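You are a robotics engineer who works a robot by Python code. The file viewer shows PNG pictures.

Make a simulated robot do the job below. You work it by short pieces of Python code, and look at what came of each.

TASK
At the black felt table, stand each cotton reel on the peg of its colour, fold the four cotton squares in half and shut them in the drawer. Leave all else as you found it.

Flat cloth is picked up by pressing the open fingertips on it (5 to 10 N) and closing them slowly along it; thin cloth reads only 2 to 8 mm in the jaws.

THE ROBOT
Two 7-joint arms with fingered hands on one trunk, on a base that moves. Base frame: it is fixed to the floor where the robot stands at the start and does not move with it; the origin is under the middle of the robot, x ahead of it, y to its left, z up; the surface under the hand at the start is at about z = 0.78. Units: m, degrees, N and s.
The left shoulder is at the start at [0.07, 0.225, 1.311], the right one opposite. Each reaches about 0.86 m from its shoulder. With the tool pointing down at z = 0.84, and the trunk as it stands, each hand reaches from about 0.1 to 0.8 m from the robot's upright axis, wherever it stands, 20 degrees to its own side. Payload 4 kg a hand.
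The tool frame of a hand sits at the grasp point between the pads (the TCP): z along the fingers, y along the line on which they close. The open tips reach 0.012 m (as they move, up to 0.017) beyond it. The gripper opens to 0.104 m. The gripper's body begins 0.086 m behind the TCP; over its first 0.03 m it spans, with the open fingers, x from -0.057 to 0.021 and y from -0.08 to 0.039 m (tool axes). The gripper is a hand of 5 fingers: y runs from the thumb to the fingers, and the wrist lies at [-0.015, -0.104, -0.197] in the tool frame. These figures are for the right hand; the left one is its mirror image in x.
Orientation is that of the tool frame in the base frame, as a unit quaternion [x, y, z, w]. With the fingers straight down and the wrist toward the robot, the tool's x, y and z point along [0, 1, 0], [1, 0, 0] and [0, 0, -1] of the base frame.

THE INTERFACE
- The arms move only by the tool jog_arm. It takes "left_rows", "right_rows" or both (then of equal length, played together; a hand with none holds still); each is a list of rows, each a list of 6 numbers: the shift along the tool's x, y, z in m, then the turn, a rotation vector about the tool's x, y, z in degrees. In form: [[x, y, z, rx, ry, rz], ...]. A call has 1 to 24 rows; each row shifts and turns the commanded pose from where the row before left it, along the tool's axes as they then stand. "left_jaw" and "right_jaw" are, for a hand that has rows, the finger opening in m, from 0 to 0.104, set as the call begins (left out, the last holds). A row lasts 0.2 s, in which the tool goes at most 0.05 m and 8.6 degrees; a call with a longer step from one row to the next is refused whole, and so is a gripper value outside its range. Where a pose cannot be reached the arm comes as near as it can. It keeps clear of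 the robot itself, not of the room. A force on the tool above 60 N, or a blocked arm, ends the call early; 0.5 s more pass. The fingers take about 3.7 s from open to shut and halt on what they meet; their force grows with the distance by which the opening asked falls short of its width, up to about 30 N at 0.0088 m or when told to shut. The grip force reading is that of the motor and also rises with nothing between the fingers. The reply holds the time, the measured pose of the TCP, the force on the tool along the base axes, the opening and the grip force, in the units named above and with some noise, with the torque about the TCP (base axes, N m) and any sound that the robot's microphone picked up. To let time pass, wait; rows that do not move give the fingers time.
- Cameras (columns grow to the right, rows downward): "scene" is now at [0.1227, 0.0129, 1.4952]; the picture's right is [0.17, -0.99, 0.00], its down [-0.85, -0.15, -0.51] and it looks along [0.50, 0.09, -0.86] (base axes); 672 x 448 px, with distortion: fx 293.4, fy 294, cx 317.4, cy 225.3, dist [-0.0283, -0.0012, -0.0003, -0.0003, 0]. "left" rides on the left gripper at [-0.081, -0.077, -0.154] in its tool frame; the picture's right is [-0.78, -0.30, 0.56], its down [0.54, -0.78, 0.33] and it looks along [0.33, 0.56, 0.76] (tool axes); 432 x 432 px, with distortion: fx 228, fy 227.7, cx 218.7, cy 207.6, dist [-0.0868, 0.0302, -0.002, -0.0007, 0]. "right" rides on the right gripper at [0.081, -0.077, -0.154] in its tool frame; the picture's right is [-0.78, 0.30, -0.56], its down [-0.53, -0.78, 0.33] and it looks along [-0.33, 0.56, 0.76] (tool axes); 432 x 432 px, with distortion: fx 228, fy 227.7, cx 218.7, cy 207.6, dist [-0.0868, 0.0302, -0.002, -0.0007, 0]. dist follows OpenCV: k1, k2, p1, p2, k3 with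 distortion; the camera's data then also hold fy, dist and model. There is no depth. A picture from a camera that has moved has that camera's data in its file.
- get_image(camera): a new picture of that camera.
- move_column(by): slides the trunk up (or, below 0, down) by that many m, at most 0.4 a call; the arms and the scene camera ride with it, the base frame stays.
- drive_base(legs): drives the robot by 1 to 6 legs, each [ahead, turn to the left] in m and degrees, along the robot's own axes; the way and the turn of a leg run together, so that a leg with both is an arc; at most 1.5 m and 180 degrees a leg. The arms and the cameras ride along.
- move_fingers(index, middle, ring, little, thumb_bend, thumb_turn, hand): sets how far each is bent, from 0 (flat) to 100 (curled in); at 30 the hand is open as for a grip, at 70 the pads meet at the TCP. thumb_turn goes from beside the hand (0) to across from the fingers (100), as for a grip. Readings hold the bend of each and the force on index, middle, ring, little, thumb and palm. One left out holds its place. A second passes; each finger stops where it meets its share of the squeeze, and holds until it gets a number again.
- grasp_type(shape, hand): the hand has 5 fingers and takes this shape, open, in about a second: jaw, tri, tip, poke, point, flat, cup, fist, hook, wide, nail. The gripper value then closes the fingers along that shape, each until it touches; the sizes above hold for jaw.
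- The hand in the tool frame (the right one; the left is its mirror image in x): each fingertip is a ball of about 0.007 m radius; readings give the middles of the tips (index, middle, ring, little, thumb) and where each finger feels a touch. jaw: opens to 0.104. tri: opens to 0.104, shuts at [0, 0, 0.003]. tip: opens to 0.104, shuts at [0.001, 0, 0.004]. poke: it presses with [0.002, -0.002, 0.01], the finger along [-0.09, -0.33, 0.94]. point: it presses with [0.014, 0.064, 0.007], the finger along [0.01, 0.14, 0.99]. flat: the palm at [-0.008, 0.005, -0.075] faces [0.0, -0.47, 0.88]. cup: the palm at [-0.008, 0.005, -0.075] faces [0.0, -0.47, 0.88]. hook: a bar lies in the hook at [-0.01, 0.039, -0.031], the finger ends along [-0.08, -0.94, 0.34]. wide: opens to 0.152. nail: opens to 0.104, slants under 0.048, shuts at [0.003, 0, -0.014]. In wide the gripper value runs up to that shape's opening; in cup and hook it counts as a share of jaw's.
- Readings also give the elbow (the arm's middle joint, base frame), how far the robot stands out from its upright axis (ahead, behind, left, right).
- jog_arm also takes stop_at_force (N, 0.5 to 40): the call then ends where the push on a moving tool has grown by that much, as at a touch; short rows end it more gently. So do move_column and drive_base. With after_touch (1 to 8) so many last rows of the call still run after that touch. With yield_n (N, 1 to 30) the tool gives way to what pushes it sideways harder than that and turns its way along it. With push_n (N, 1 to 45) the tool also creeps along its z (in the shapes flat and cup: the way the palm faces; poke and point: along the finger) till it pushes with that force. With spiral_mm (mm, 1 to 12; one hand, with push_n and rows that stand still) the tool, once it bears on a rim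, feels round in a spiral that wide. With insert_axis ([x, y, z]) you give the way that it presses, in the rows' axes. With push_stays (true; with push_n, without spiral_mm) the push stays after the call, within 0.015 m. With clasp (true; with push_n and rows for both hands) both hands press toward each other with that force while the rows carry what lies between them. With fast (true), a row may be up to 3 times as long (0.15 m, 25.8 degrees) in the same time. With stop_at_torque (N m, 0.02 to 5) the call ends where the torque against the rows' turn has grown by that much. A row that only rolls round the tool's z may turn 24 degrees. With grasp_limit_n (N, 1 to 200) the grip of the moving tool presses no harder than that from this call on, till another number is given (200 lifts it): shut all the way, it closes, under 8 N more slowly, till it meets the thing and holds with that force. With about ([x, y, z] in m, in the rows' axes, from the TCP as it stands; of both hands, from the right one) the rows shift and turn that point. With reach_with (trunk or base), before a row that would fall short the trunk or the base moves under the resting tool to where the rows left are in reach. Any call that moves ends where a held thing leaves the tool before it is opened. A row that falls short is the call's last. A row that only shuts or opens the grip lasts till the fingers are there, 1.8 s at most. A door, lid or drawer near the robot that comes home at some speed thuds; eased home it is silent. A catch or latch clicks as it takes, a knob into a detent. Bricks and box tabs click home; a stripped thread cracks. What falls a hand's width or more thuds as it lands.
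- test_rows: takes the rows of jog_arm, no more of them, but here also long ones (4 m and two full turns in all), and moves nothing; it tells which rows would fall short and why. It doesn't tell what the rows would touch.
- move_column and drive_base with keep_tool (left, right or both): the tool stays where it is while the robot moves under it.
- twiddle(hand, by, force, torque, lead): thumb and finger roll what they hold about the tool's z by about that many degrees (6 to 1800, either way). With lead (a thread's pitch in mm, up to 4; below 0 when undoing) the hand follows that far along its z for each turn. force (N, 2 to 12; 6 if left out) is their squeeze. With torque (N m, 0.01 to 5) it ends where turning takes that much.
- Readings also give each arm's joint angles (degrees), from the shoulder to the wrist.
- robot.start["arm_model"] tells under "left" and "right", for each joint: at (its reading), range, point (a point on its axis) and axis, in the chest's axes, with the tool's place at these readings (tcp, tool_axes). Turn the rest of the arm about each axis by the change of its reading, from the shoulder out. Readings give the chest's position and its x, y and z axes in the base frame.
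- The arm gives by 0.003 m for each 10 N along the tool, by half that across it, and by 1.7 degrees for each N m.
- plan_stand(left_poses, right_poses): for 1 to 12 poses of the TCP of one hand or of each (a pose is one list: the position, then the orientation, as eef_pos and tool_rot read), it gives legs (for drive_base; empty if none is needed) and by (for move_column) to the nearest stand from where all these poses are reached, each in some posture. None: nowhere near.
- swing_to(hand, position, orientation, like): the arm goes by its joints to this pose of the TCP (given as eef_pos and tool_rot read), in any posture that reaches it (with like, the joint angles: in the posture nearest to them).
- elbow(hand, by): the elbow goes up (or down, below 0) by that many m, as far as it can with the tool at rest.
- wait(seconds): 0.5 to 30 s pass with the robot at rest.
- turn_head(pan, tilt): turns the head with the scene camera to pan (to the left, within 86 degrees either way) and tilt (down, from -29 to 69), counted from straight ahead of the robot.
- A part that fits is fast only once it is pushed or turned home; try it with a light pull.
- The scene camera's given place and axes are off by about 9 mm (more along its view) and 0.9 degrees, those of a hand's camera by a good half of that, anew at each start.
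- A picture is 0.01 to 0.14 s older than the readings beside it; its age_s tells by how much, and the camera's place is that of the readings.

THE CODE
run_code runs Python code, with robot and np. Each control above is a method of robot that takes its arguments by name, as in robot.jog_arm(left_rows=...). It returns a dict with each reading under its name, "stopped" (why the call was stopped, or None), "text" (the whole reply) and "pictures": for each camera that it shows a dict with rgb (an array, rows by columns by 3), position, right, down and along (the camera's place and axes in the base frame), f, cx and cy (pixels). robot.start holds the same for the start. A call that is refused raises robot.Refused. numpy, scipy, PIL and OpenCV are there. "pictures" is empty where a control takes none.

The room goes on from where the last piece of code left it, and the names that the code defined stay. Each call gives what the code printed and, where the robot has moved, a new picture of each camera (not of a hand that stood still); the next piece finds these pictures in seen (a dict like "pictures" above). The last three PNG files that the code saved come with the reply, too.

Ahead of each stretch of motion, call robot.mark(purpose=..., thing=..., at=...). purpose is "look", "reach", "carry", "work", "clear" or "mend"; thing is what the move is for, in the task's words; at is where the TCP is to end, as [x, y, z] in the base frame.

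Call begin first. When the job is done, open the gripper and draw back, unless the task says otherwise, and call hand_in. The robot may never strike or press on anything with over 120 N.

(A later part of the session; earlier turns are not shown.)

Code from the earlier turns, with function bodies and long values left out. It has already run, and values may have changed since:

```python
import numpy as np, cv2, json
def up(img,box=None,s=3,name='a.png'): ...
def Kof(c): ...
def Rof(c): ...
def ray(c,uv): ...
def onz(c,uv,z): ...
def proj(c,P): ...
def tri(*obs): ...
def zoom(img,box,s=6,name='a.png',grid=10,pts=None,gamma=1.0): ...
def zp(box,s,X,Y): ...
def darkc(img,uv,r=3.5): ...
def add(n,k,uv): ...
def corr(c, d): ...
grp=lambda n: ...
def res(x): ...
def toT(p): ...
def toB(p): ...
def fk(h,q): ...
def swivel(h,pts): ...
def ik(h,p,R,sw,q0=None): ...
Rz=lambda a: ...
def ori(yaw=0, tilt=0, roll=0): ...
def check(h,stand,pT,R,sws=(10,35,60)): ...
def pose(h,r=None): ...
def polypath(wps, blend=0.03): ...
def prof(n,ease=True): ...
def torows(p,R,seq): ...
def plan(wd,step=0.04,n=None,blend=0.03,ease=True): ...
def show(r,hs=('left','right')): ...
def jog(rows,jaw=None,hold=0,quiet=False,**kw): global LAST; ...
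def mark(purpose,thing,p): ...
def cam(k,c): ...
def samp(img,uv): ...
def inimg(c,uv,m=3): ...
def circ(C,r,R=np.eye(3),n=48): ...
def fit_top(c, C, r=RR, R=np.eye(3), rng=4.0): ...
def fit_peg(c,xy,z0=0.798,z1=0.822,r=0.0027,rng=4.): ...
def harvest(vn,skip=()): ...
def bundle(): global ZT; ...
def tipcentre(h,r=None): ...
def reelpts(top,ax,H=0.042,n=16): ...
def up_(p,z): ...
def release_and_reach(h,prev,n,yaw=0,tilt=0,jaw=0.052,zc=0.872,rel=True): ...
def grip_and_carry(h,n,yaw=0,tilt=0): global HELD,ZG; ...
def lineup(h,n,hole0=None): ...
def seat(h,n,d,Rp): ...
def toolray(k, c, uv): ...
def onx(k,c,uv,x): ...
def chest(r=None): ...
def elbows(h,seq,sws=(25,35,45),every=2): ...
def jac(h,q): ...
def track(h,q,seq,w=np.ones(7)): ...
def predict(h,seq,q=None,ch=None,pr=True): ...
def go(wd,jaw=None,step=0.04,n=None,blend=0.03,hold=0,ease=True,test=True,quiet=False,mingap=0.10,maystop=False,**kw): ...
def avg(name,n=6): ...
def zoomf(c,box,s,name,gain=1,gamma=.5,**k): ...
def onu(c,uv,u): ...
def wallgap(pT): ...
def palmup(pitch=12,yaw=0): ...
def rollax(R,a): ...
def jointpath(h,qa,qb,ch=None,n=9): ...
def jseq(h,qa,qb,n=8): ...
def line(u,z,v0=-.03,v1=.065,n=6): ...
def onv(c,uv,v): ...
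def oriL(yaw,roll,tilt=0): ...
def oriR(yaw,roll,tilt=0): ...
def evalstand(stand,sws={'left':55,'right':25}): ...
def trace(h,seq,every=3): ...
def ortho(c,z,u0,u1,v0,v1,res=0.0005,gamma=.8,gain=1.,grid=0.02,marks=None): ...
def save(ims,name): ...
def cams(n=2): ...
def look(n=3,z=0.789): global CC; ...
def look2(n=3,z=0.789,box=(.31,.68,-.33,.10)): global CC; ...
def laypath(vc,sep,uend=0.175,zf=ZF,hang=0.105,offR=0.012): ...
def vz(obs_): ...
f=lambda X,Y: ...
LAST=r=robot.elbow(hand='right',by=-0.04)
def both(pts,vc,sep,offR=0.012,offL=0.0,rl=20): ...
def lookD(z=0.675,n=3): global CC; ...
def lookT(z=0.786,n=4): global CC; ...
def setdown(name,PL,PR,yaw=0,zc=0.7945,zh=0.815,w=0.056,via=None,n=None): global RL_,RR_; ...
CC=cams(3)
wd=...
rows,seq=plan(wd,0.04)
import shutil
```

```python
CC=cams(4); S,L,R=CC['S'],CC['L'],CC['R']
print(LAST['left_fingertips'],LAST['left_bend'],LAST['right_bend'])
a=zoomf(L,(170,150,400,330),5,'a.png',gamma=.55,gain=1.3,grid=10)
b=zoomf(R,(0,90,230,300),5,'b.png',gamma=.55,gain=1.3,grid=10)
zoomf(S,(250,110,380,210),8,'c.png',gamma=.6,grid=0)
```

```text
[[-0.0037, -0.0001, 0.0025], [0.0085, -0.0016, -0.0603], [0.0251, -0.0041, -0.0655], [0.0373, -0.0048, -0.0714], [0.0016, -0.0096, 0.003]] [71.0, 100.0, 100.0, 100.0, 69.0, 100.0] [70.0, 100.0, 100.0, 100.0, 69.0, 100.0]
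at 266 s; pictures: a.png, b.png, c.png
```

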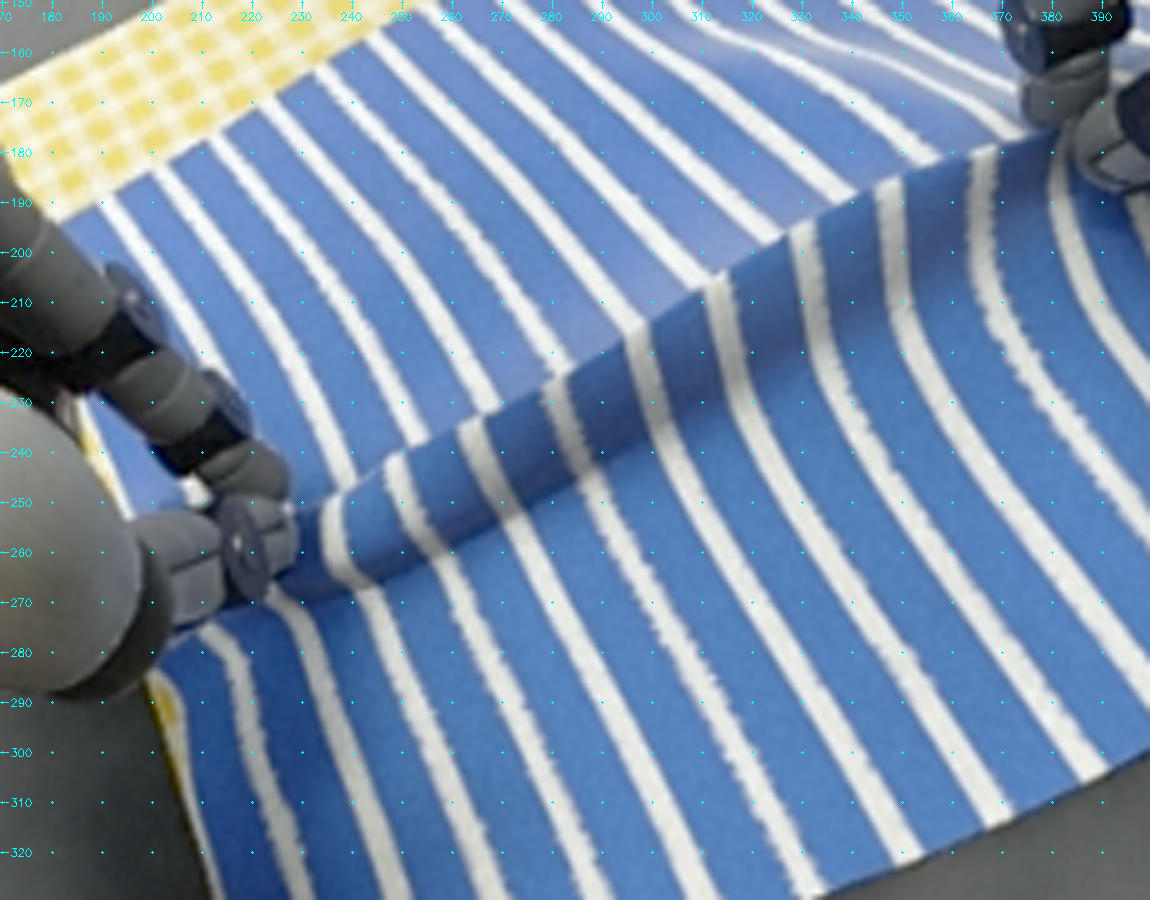

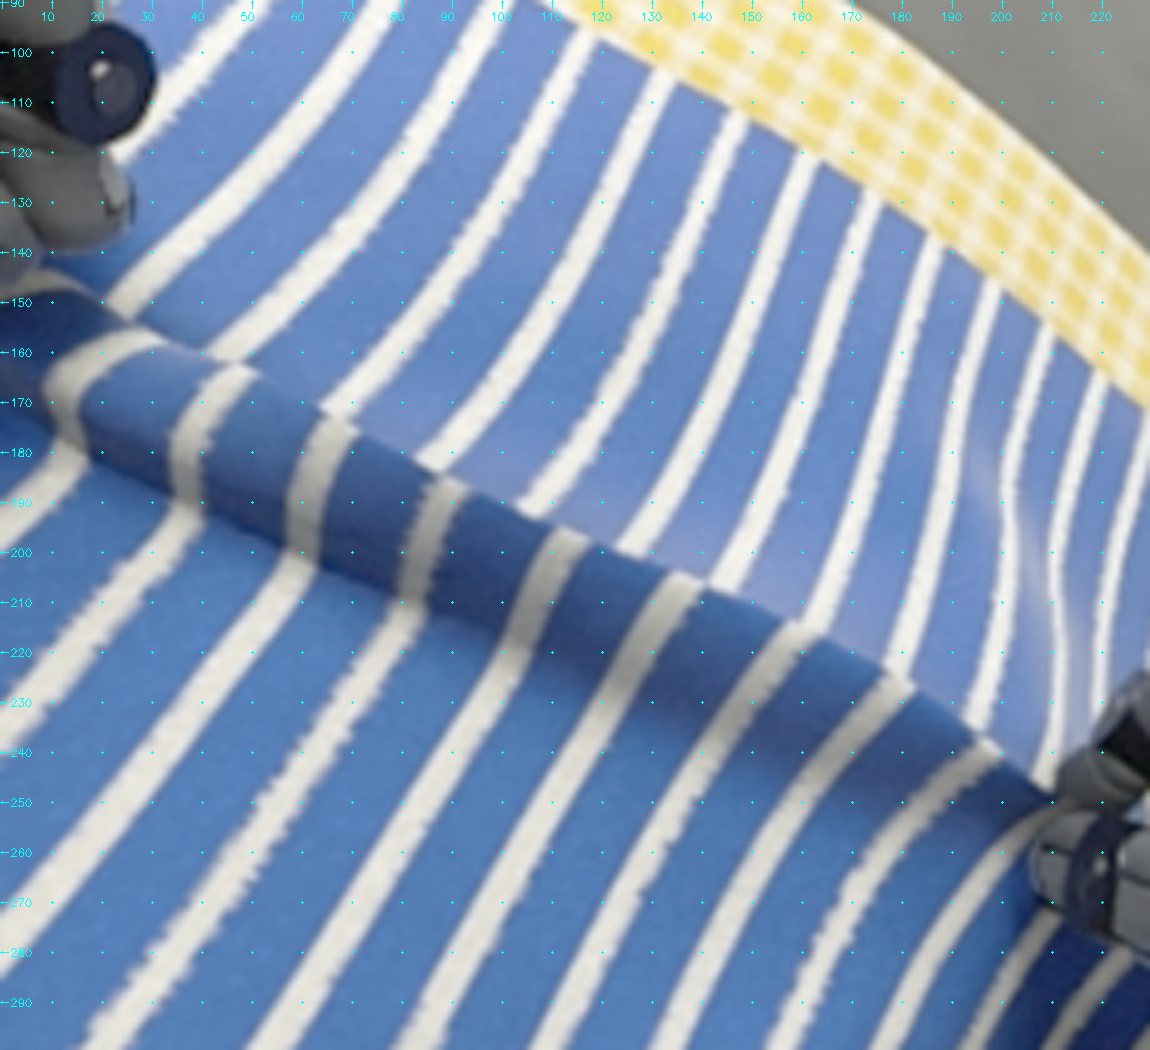

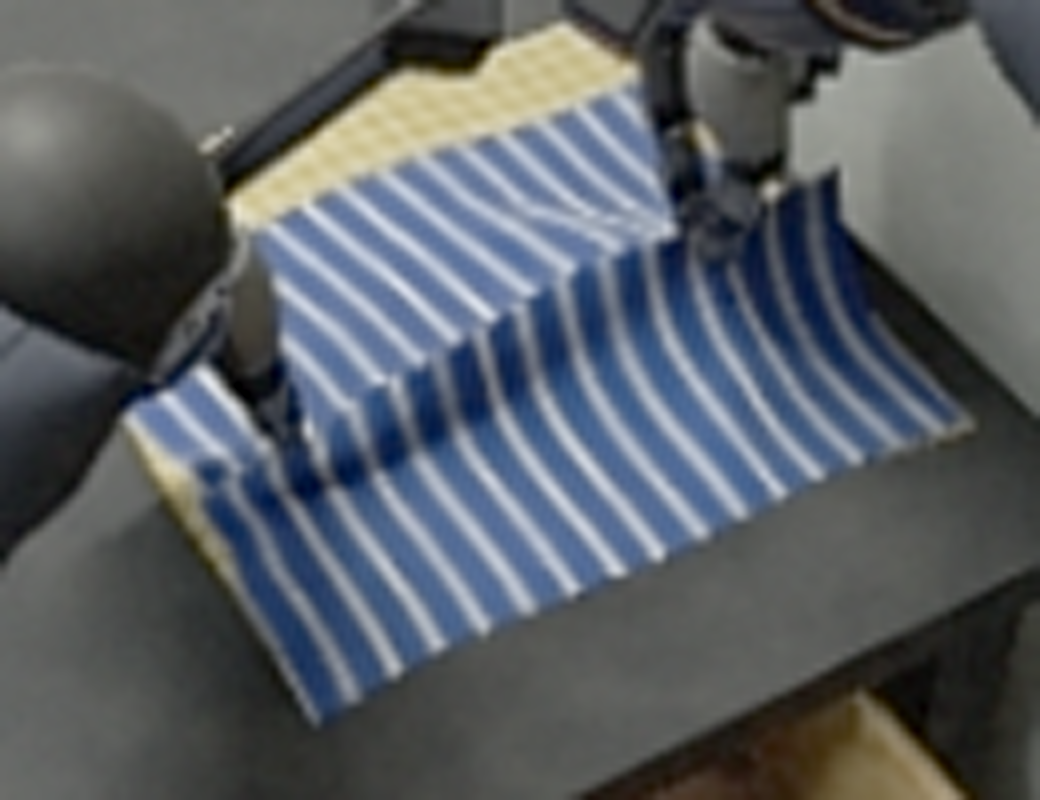

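```python
def tipd(h): 
    t=np.array(LAST[h+'_fingertips']); return round(float(np.linalg.norm(t[0]-t[4])),4), round(float((t[0,1]+t[4,1])/2),4)
mark('mend','blue striped cotton square',toB([0.484,-0.061,0.793]))
r=go({'left':[(toB([0.486,-0.061,0.821]),RL_)]},jaw=0.032,n=4,quiet=True)
r=go({'left':[(toB([0.4845,-0.0595,0.7945]),RL_)]},step=0.009)
r=jog({'left':[[0]*6]*6},push_n=6)
lookT(0.784,2); shutil.copy('a.png','b.png')
r=jog({'left':[[0]*6]*7},jaw=0.0,push_n=6,grasp_limit_n=20)
print(tipd('left'),tipd('right'))
lookT(0.784,2)
```

```text
left T [ 0.4841 -0.0599  0.7944] y [ 0.999 -0.043 -0.002] z [-0.016 -0.344 -0.939] w 0.0299 grip 0.1 F [-0.5, -0.5, 0.8] ff [0.1, 0.0, 0.1, 0.1, 0.1, 0.0] elbowT [0.241 0.299 0.933] sw 33 q [40.9, 4.8, -44.7, 73.4, 5.4, -67.9, 71.2]
  > left joints allow a turn about the tool's z of: [60.0, -70.0]
  > stops so far: 1
left T [ 0.4835 -0.0611  0.7922] y [ 0.999 -0.043 -0.003] z [-0.018 -0.345 -0.938] w 0.0298 grip 6.5 F [-1.6, 0.7, 3.2] ff [0.0, 0.1, 0.0, 0.1, 0.0, 0.1] elbowT [0.24  0.298 0.933] sw 33 q [40.9, 4.5, -44.7, 72.7, 5.4, -67.4, 71.2]
  > left joints allow a turn about the tool's z of: [60.0, -60.0]
  > stops so far: 1
left T [ 0.4836 -0.064   0.7907] y [ 0.999 -0.044  0.002] z [-0.013 -0.348 -0.937] w 0.009 grip 19.9 F [-2.0, -0.1, 6.3] ff [0.1, 0.0, 0.1, 0.0, 0.1, 0.0] elbowT [0.239 0.296 0.933] sw 33 q [40.9, 4.1, -44.8, 71.9, 5.0, -66.7, 71.5]
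  > left joints allow a turn about the tool's z of: [60.0, -60.0]
  > stops so far: 1
(0.0151, 0.001) (0.0125, -0.0037)
at 274 s; pictures: scene, left, b.png, a.png
```

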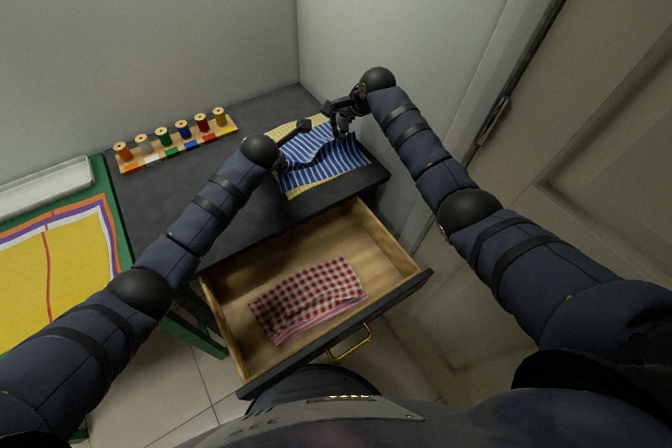

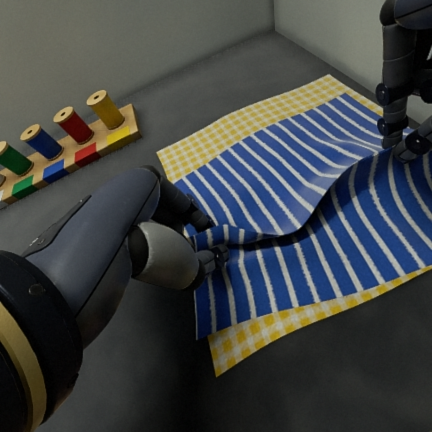

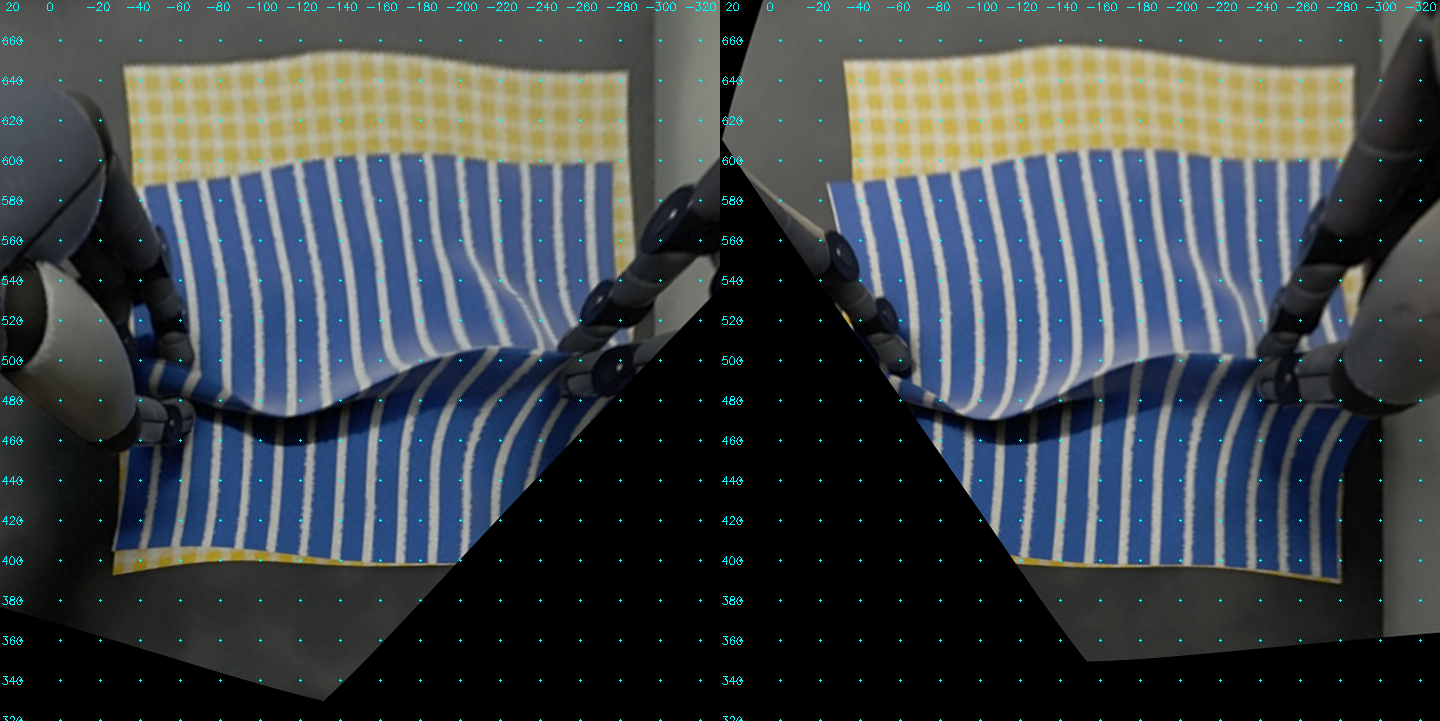

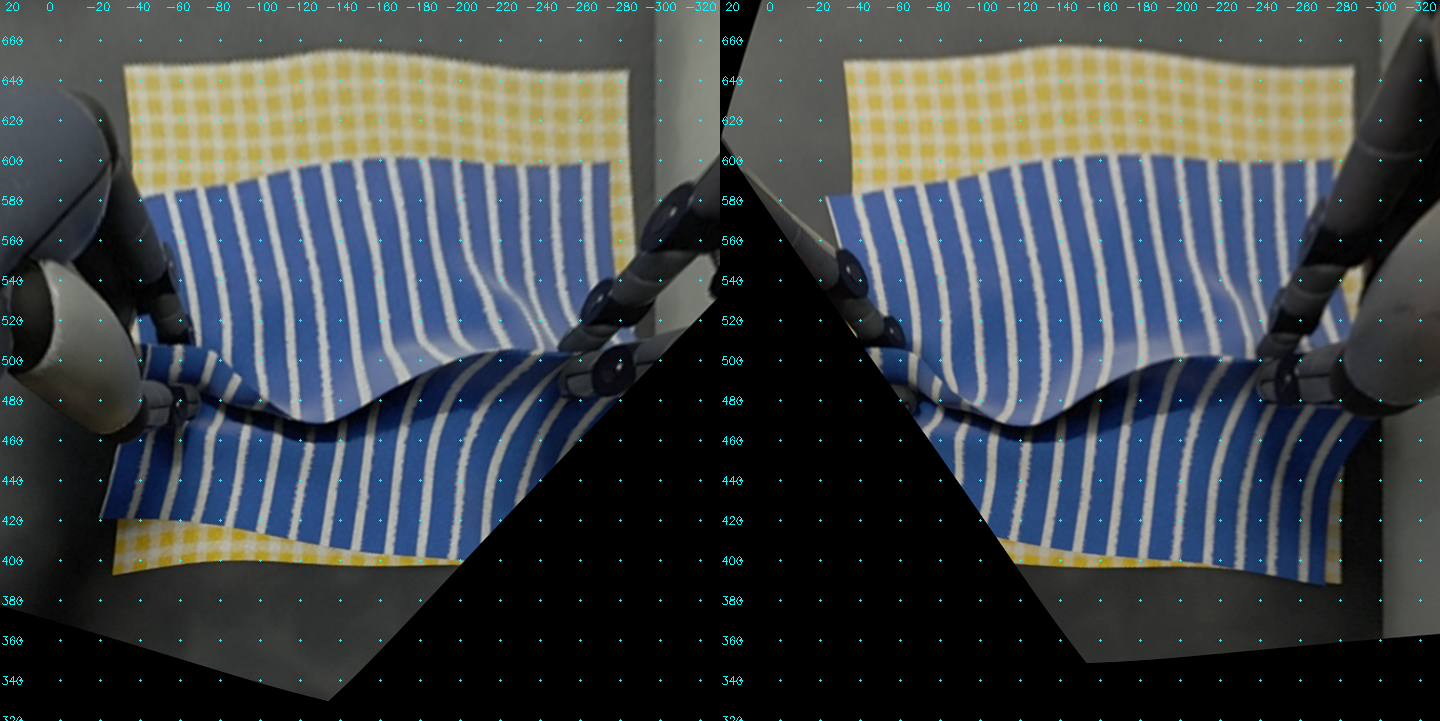

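```python
mark('carry','blue striped cotton square',toB([0.482,-0.228,0.85]))
r=go({'left':[(toB([0.482,-0.060,0.845]),oriL(-2,20))],'right':[(toB([0.484,-0.228,0.85]),oriR(-2,0))]},step=0.012)
print(tipd('left'),tipd('right'))
CC=cams(4); S,L,R=CC['S'],CC['L'],CC['R']
a=zoomf(L,(160,140,420,350),4,'a.png',gamma=.55,gain=1.3,grid=0)
b=zoomf(R,(0,80,250,330),4,'b.png',gamma=.55,gain=1.3,grid=0)
zoomf(S,(250,100,380,210),8,'c.png',gamma=.6,grid=0)
```

```text
pred right elbow gap 0.118 at [ 0.077 -0.194  0.991] wrist gap 0.066 low [ 0.075 -0.189  0.985] end sw 28 margin j2 33 q [ 53.  11. -27.  58.  32. -67.  -5.]
left T [ 0.483  -0.059   0.8403] y [ 0.999 -0.043  0.001] z [-0.013 -0.336 -0.942] w 0.009 grip 20.1 F [0.5, -0.4, -2.5] ff [0.1, 0.0, 0.0, 0.0, 0.0, 0.0] elbowT [0.249 0.296 0.943] sw 32 q [43.2, 4.8, -43.0, 78.5, 6.6, -75.1, 69.5]
right T [ 0.4848 -0.2279  0.8496] y [ 0.999 -0.039 -0.004] z [-0.004  0.007 -1.   ] w 0.0 grip 20.3 F [-1.3, -0.5, 0.9] ff [0.0, 0.0, 0.1, 0.0, 0.0, 0.0] elbowT [ 0.078 -0.194  0.991] sw 28 q [52.9, 11.0, -26.8, 57.4, 31.7, -67.1, -4.8]
  > left joints allow a turn about the tool's z of: [120.0, -70.0]
  > right joints allow a turn about the tool's z of: [80.0, -40.0]
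  > stops so far: 1
(0.0149, 0.0012) (0.0125, -0.0037)
at 275 s; pictures: scene, right, left, a.png, b.png, c.png
```

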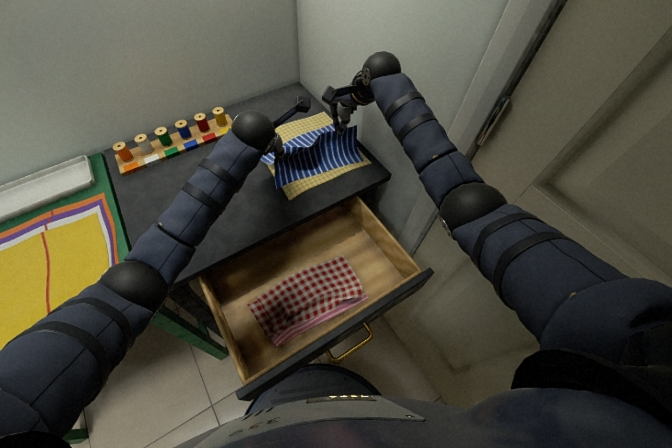

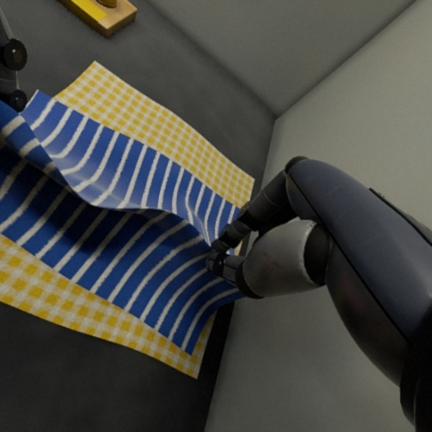

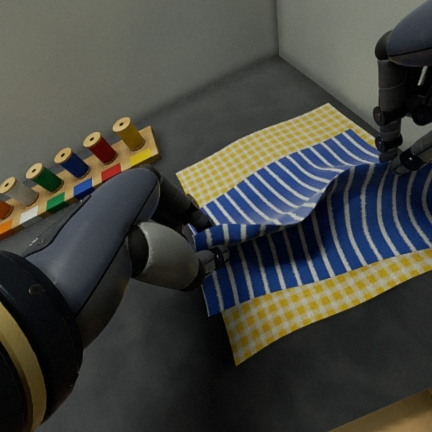

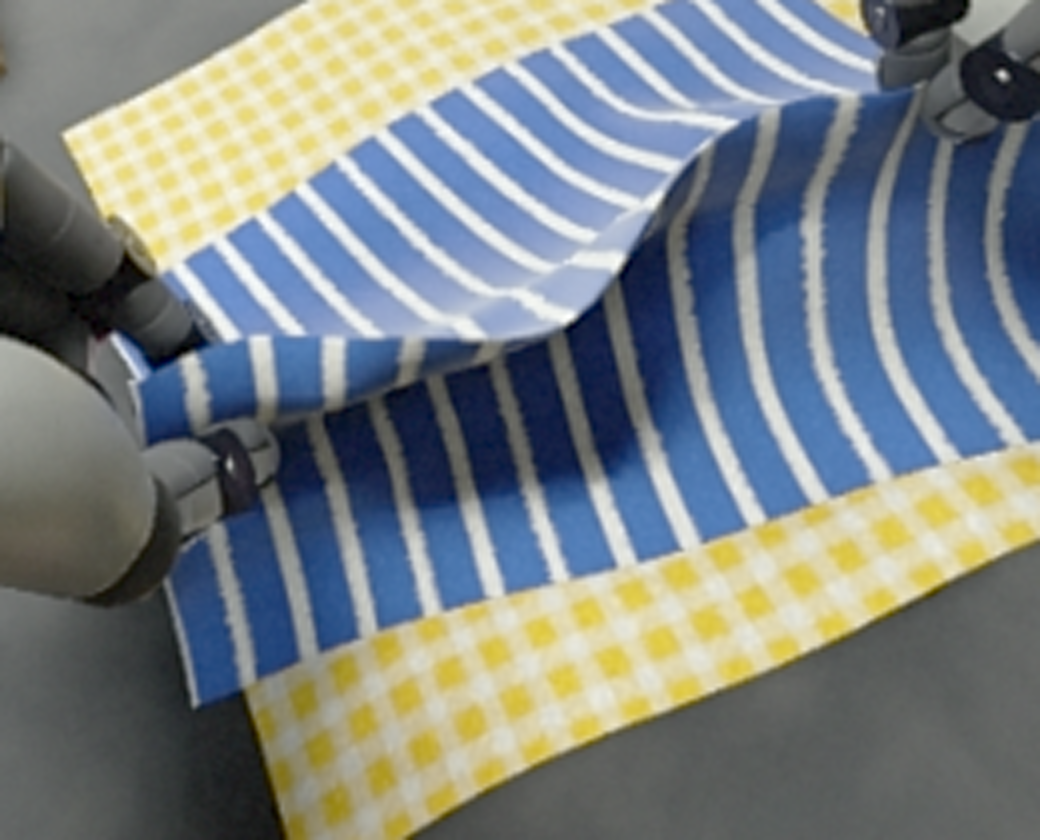

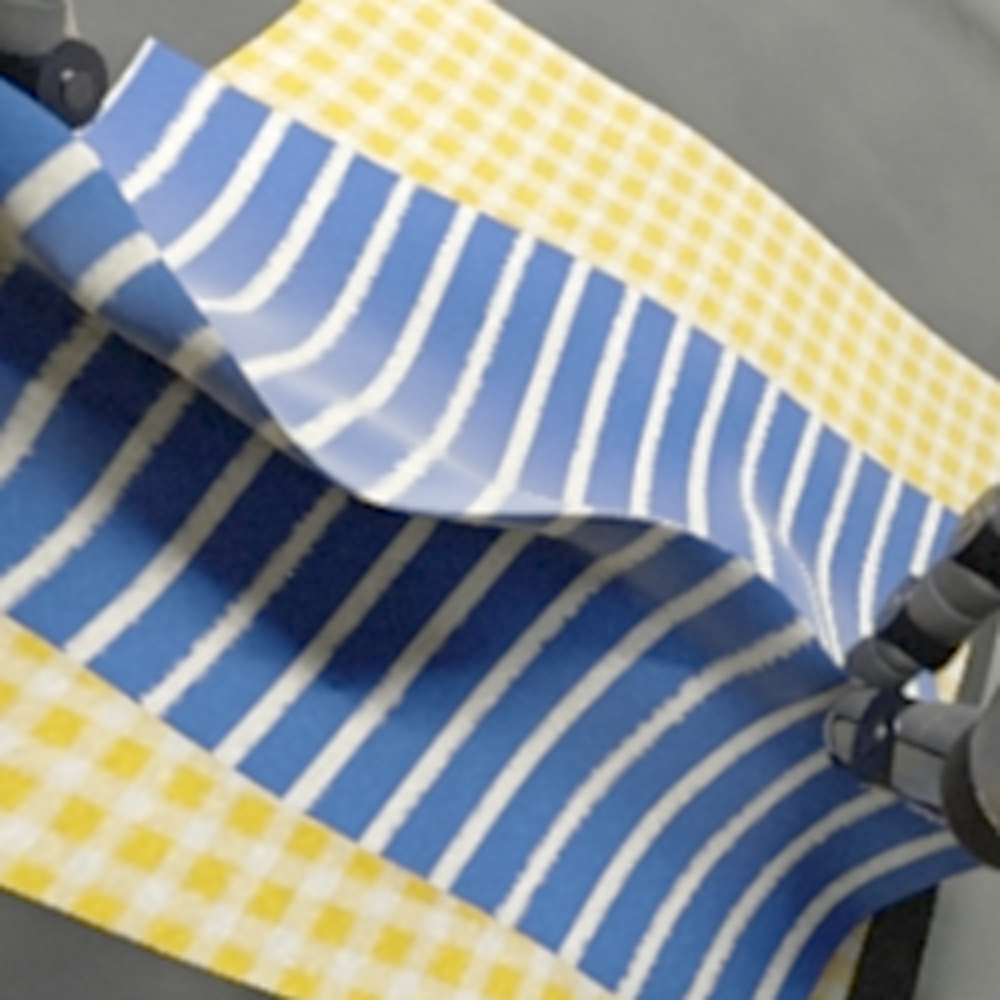

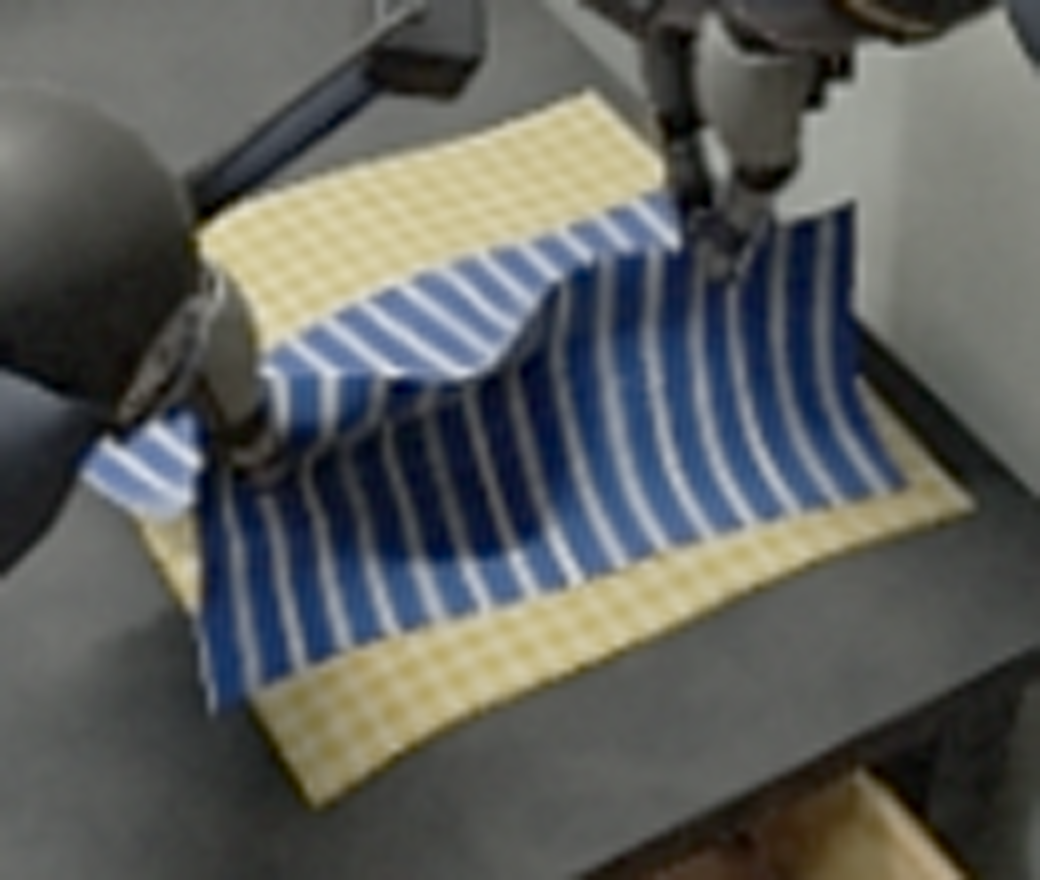

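```python
mark('carry','blue striped cotton square',toB([0.44,-0.20,0.942]))
r=go({'left':[(toB([0.478,-0.056,0.895]),oriL(-1,20,2)),(toB([0.442,-0.026,0.919]),oriL(0,20,6))],'right':[(toB([0.480,-0.226,0.917]),oriR(-1,0,2)),(toB([0.446,-0.196,0.942]),oriR(0,0,6))]},step=0.02,mingap=0.095)
print(tipd('left'),tipd('right'))
CC=cams(3); S,L,R=CC['S'],CC['L'],CC['R']
save([cv2.resize((255*np.clip(CC[k]['f32']*1.3/255,0,1)**.6).astype(np.uint8),None,fx=1.7,fy=1.7,interpolation=cv2.INTER_CUBIC) for k in 'LR'],'a.png')
zoomf(CC['S'],(240,90,390,220),7,'b.png',gamma=.6,grid=10)
```

```text
pred right elbow gap 0.099 at [ 0.05  -0.213  0.976] wrist gap 0.065 low [ 0.05  -0.213  0.976] end sw 29 margin j2 34 q [ 49.  16. -25.  84.  32. -79.   2.]
left T [ 0.4417 -0.0264  0.9182] y [0.995 0.003 0.103] z [ 0.097 -0.341 -0.935] w 0.009 grip 20.0 F [0.2, -0.5, -0.8] ff [0.1, 0.0, 0.1, 0.1, 0.0, 0.0] elbowT [0.251 0.319 0.938] sw 33 q [41.7, 8.6, -43.8, 99.9, 2.0, -90.9, 73.0]
right T [ 0.4452 -0.1966  0.9417] y [0.995 0.001 0.104] z [ 0.104 -0.005 -0.995] w 0.0 grip 19.8 F [1.3, -1.4, 1.3] ff [0.0, 0.1, 0.0, 0.0, 0.1, 0.0] elbowT [ 0.049 -0.213  0.975] sw 29 q [48.5, 16.0, -24.5, 83.9, 32.4, -79.3, 2.2]
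  > left joints allow a turn about the tool's z of: [230.0, -50.0]
  > right joints allow a turn about the tool's z of: [130.0, -80.0]
  > stops so far: 1
(0.0149, 0.0012) (0.0125, -0.0037)
at 279 s; pictures: scene, right, left, a.png, b.png
```

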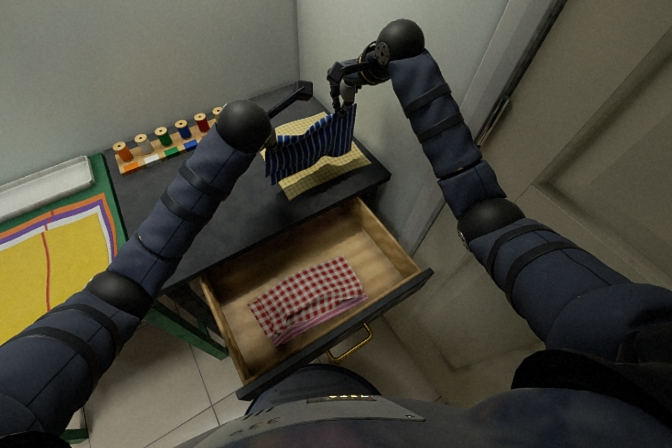

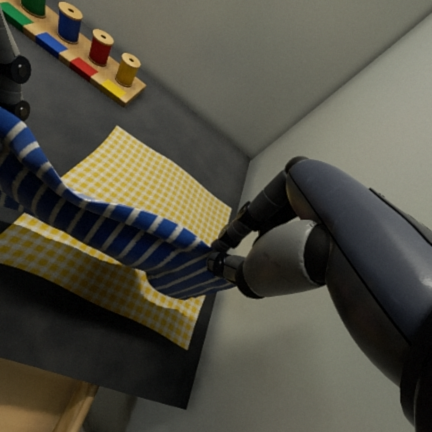

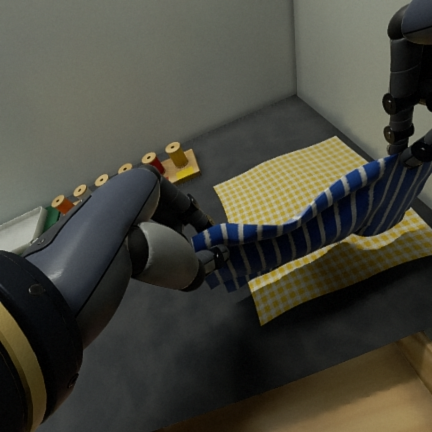

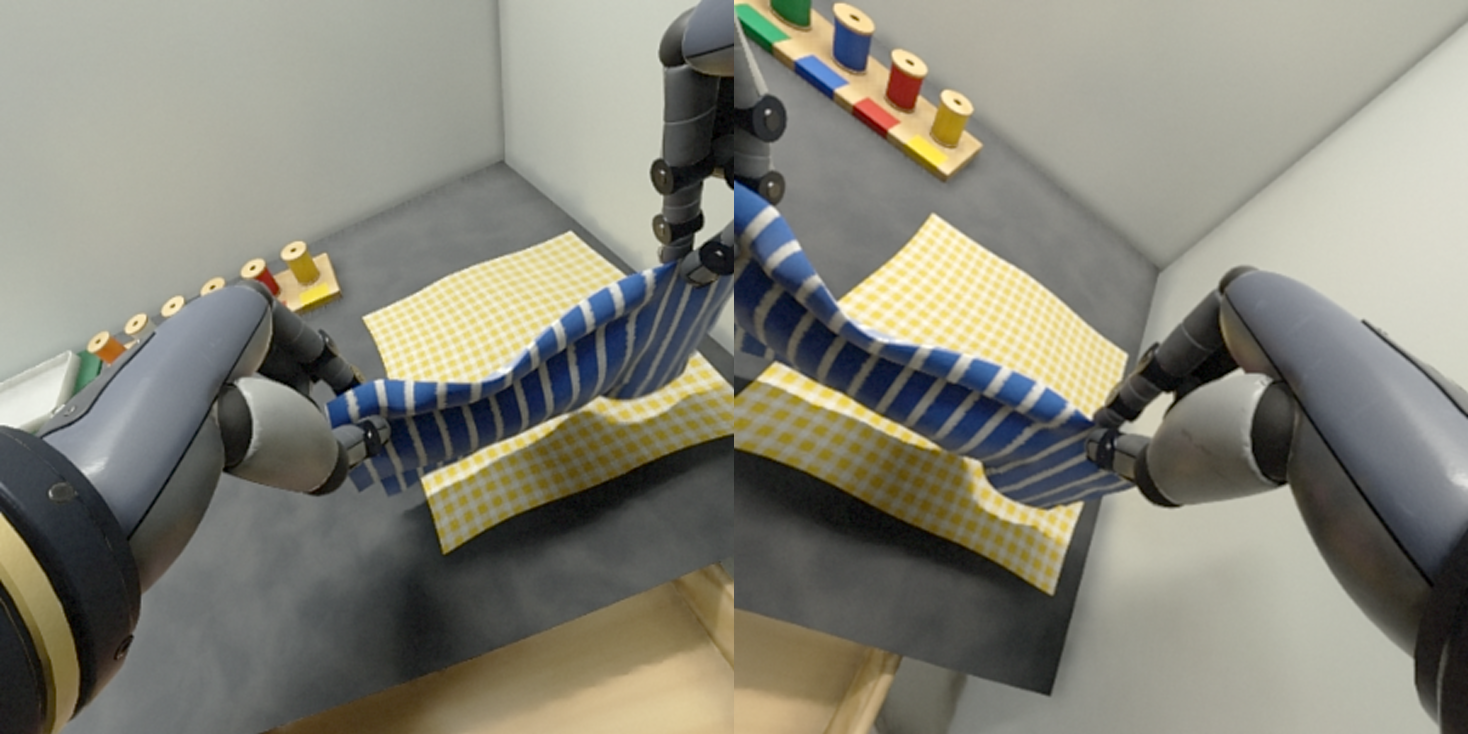

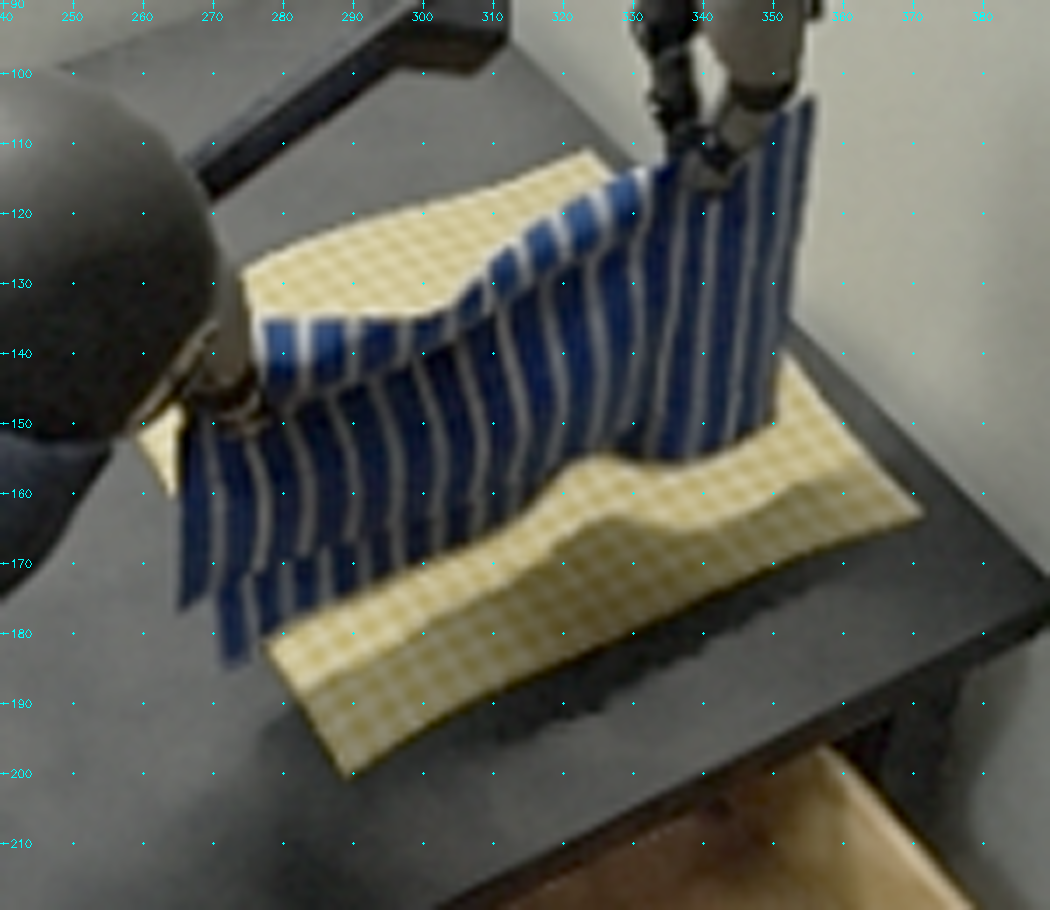

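```python
a=zoomf(L,(190,230,290,310),7,'a.png',gamma=.5,gain=1.3,grid=10); b=zoomf(R,(135,235,245,315),7,'b.png',gamma=.5,gain=1.3,grid=10)
save([a,b],'a.png')
for n,o in [('near BL',((S,(265.2,177)),(L,(211.8,289.4)))),('far BL',((S,(271.5,185)),(L,(228.5,292)))),('near BR',((S,(350.3,150.5)),(R,(186,299)))),('notch',((S,(324.5,154.3)),(L,(354,233.5)),(R,(143,270)))),('apex L',((S,(277,135)),(L,(212,226))))]:
    P,e=tri(*o); print(n,toT(P),e)
```

```text
near BL [0.4335 0.0058 0.8511] [0.0008, 0.0008]
far BL [ 0.4367 -0.0057  0.8134] [0.0001, 0.0001]
near BR [ 0.4408 -0.243   0.8067] [0.0015, 0.0015]
notch [ 0.4406 -0.1675  0.8309] [0.0072, 0.0037, 0.0042]
apex L [ 0.4305 -0.0337  0.96  ] [0.0028, 0.0028]
at 279 s; pictures: b.png, a.png
```

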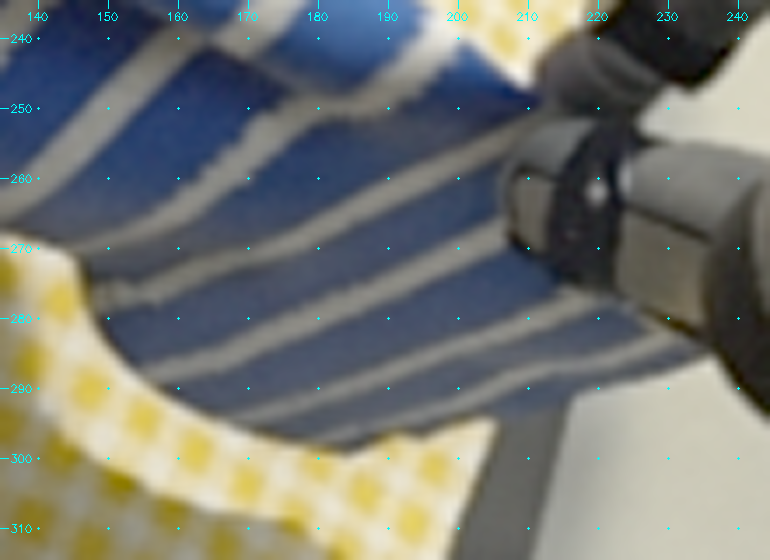

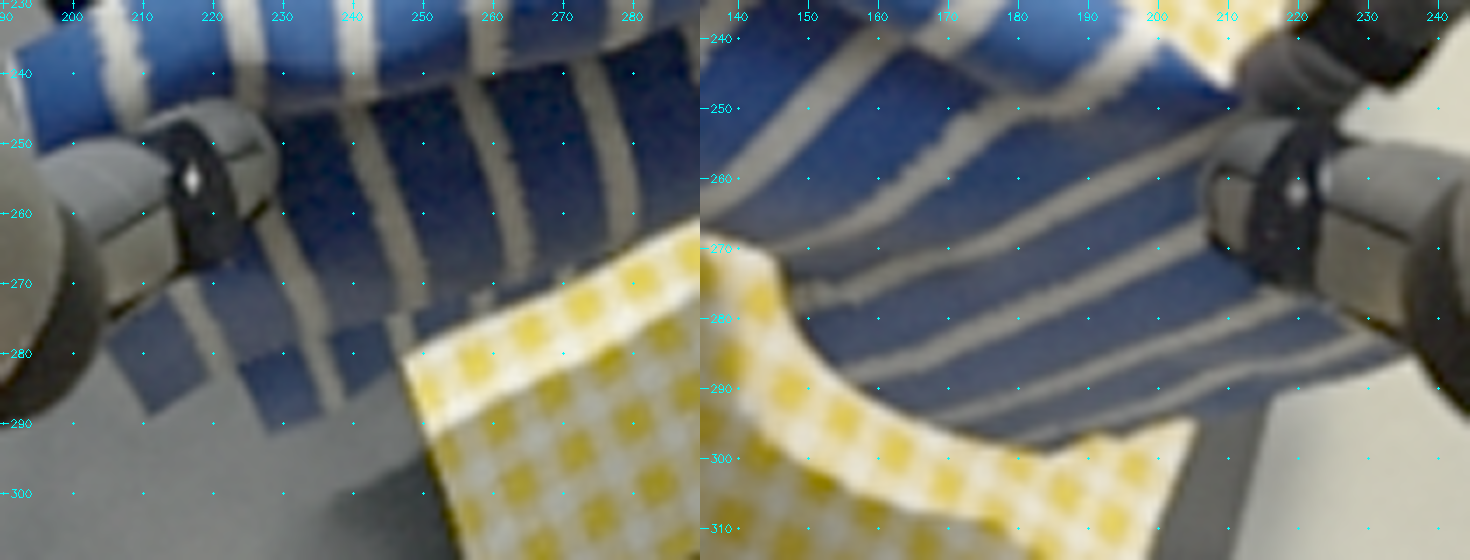

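```python
CC=cams(8); S,L,R=CC['S'],CC['L'],CC['R']
zoomf(S,(290,95,365,175),13,'a.png',gamma=.5,gain=2.2,grid=0)
zoomf(L,(330,140,432,250),9,'b.png',gamma=.5,gain=2.2,grid=0)
zoomf(R,(90,200,245,310),8,'c.png',gamma=.5,gain=2.2,grid=0)
```

```text
at 279 s; pictures: a.png, b.png, c.png
```

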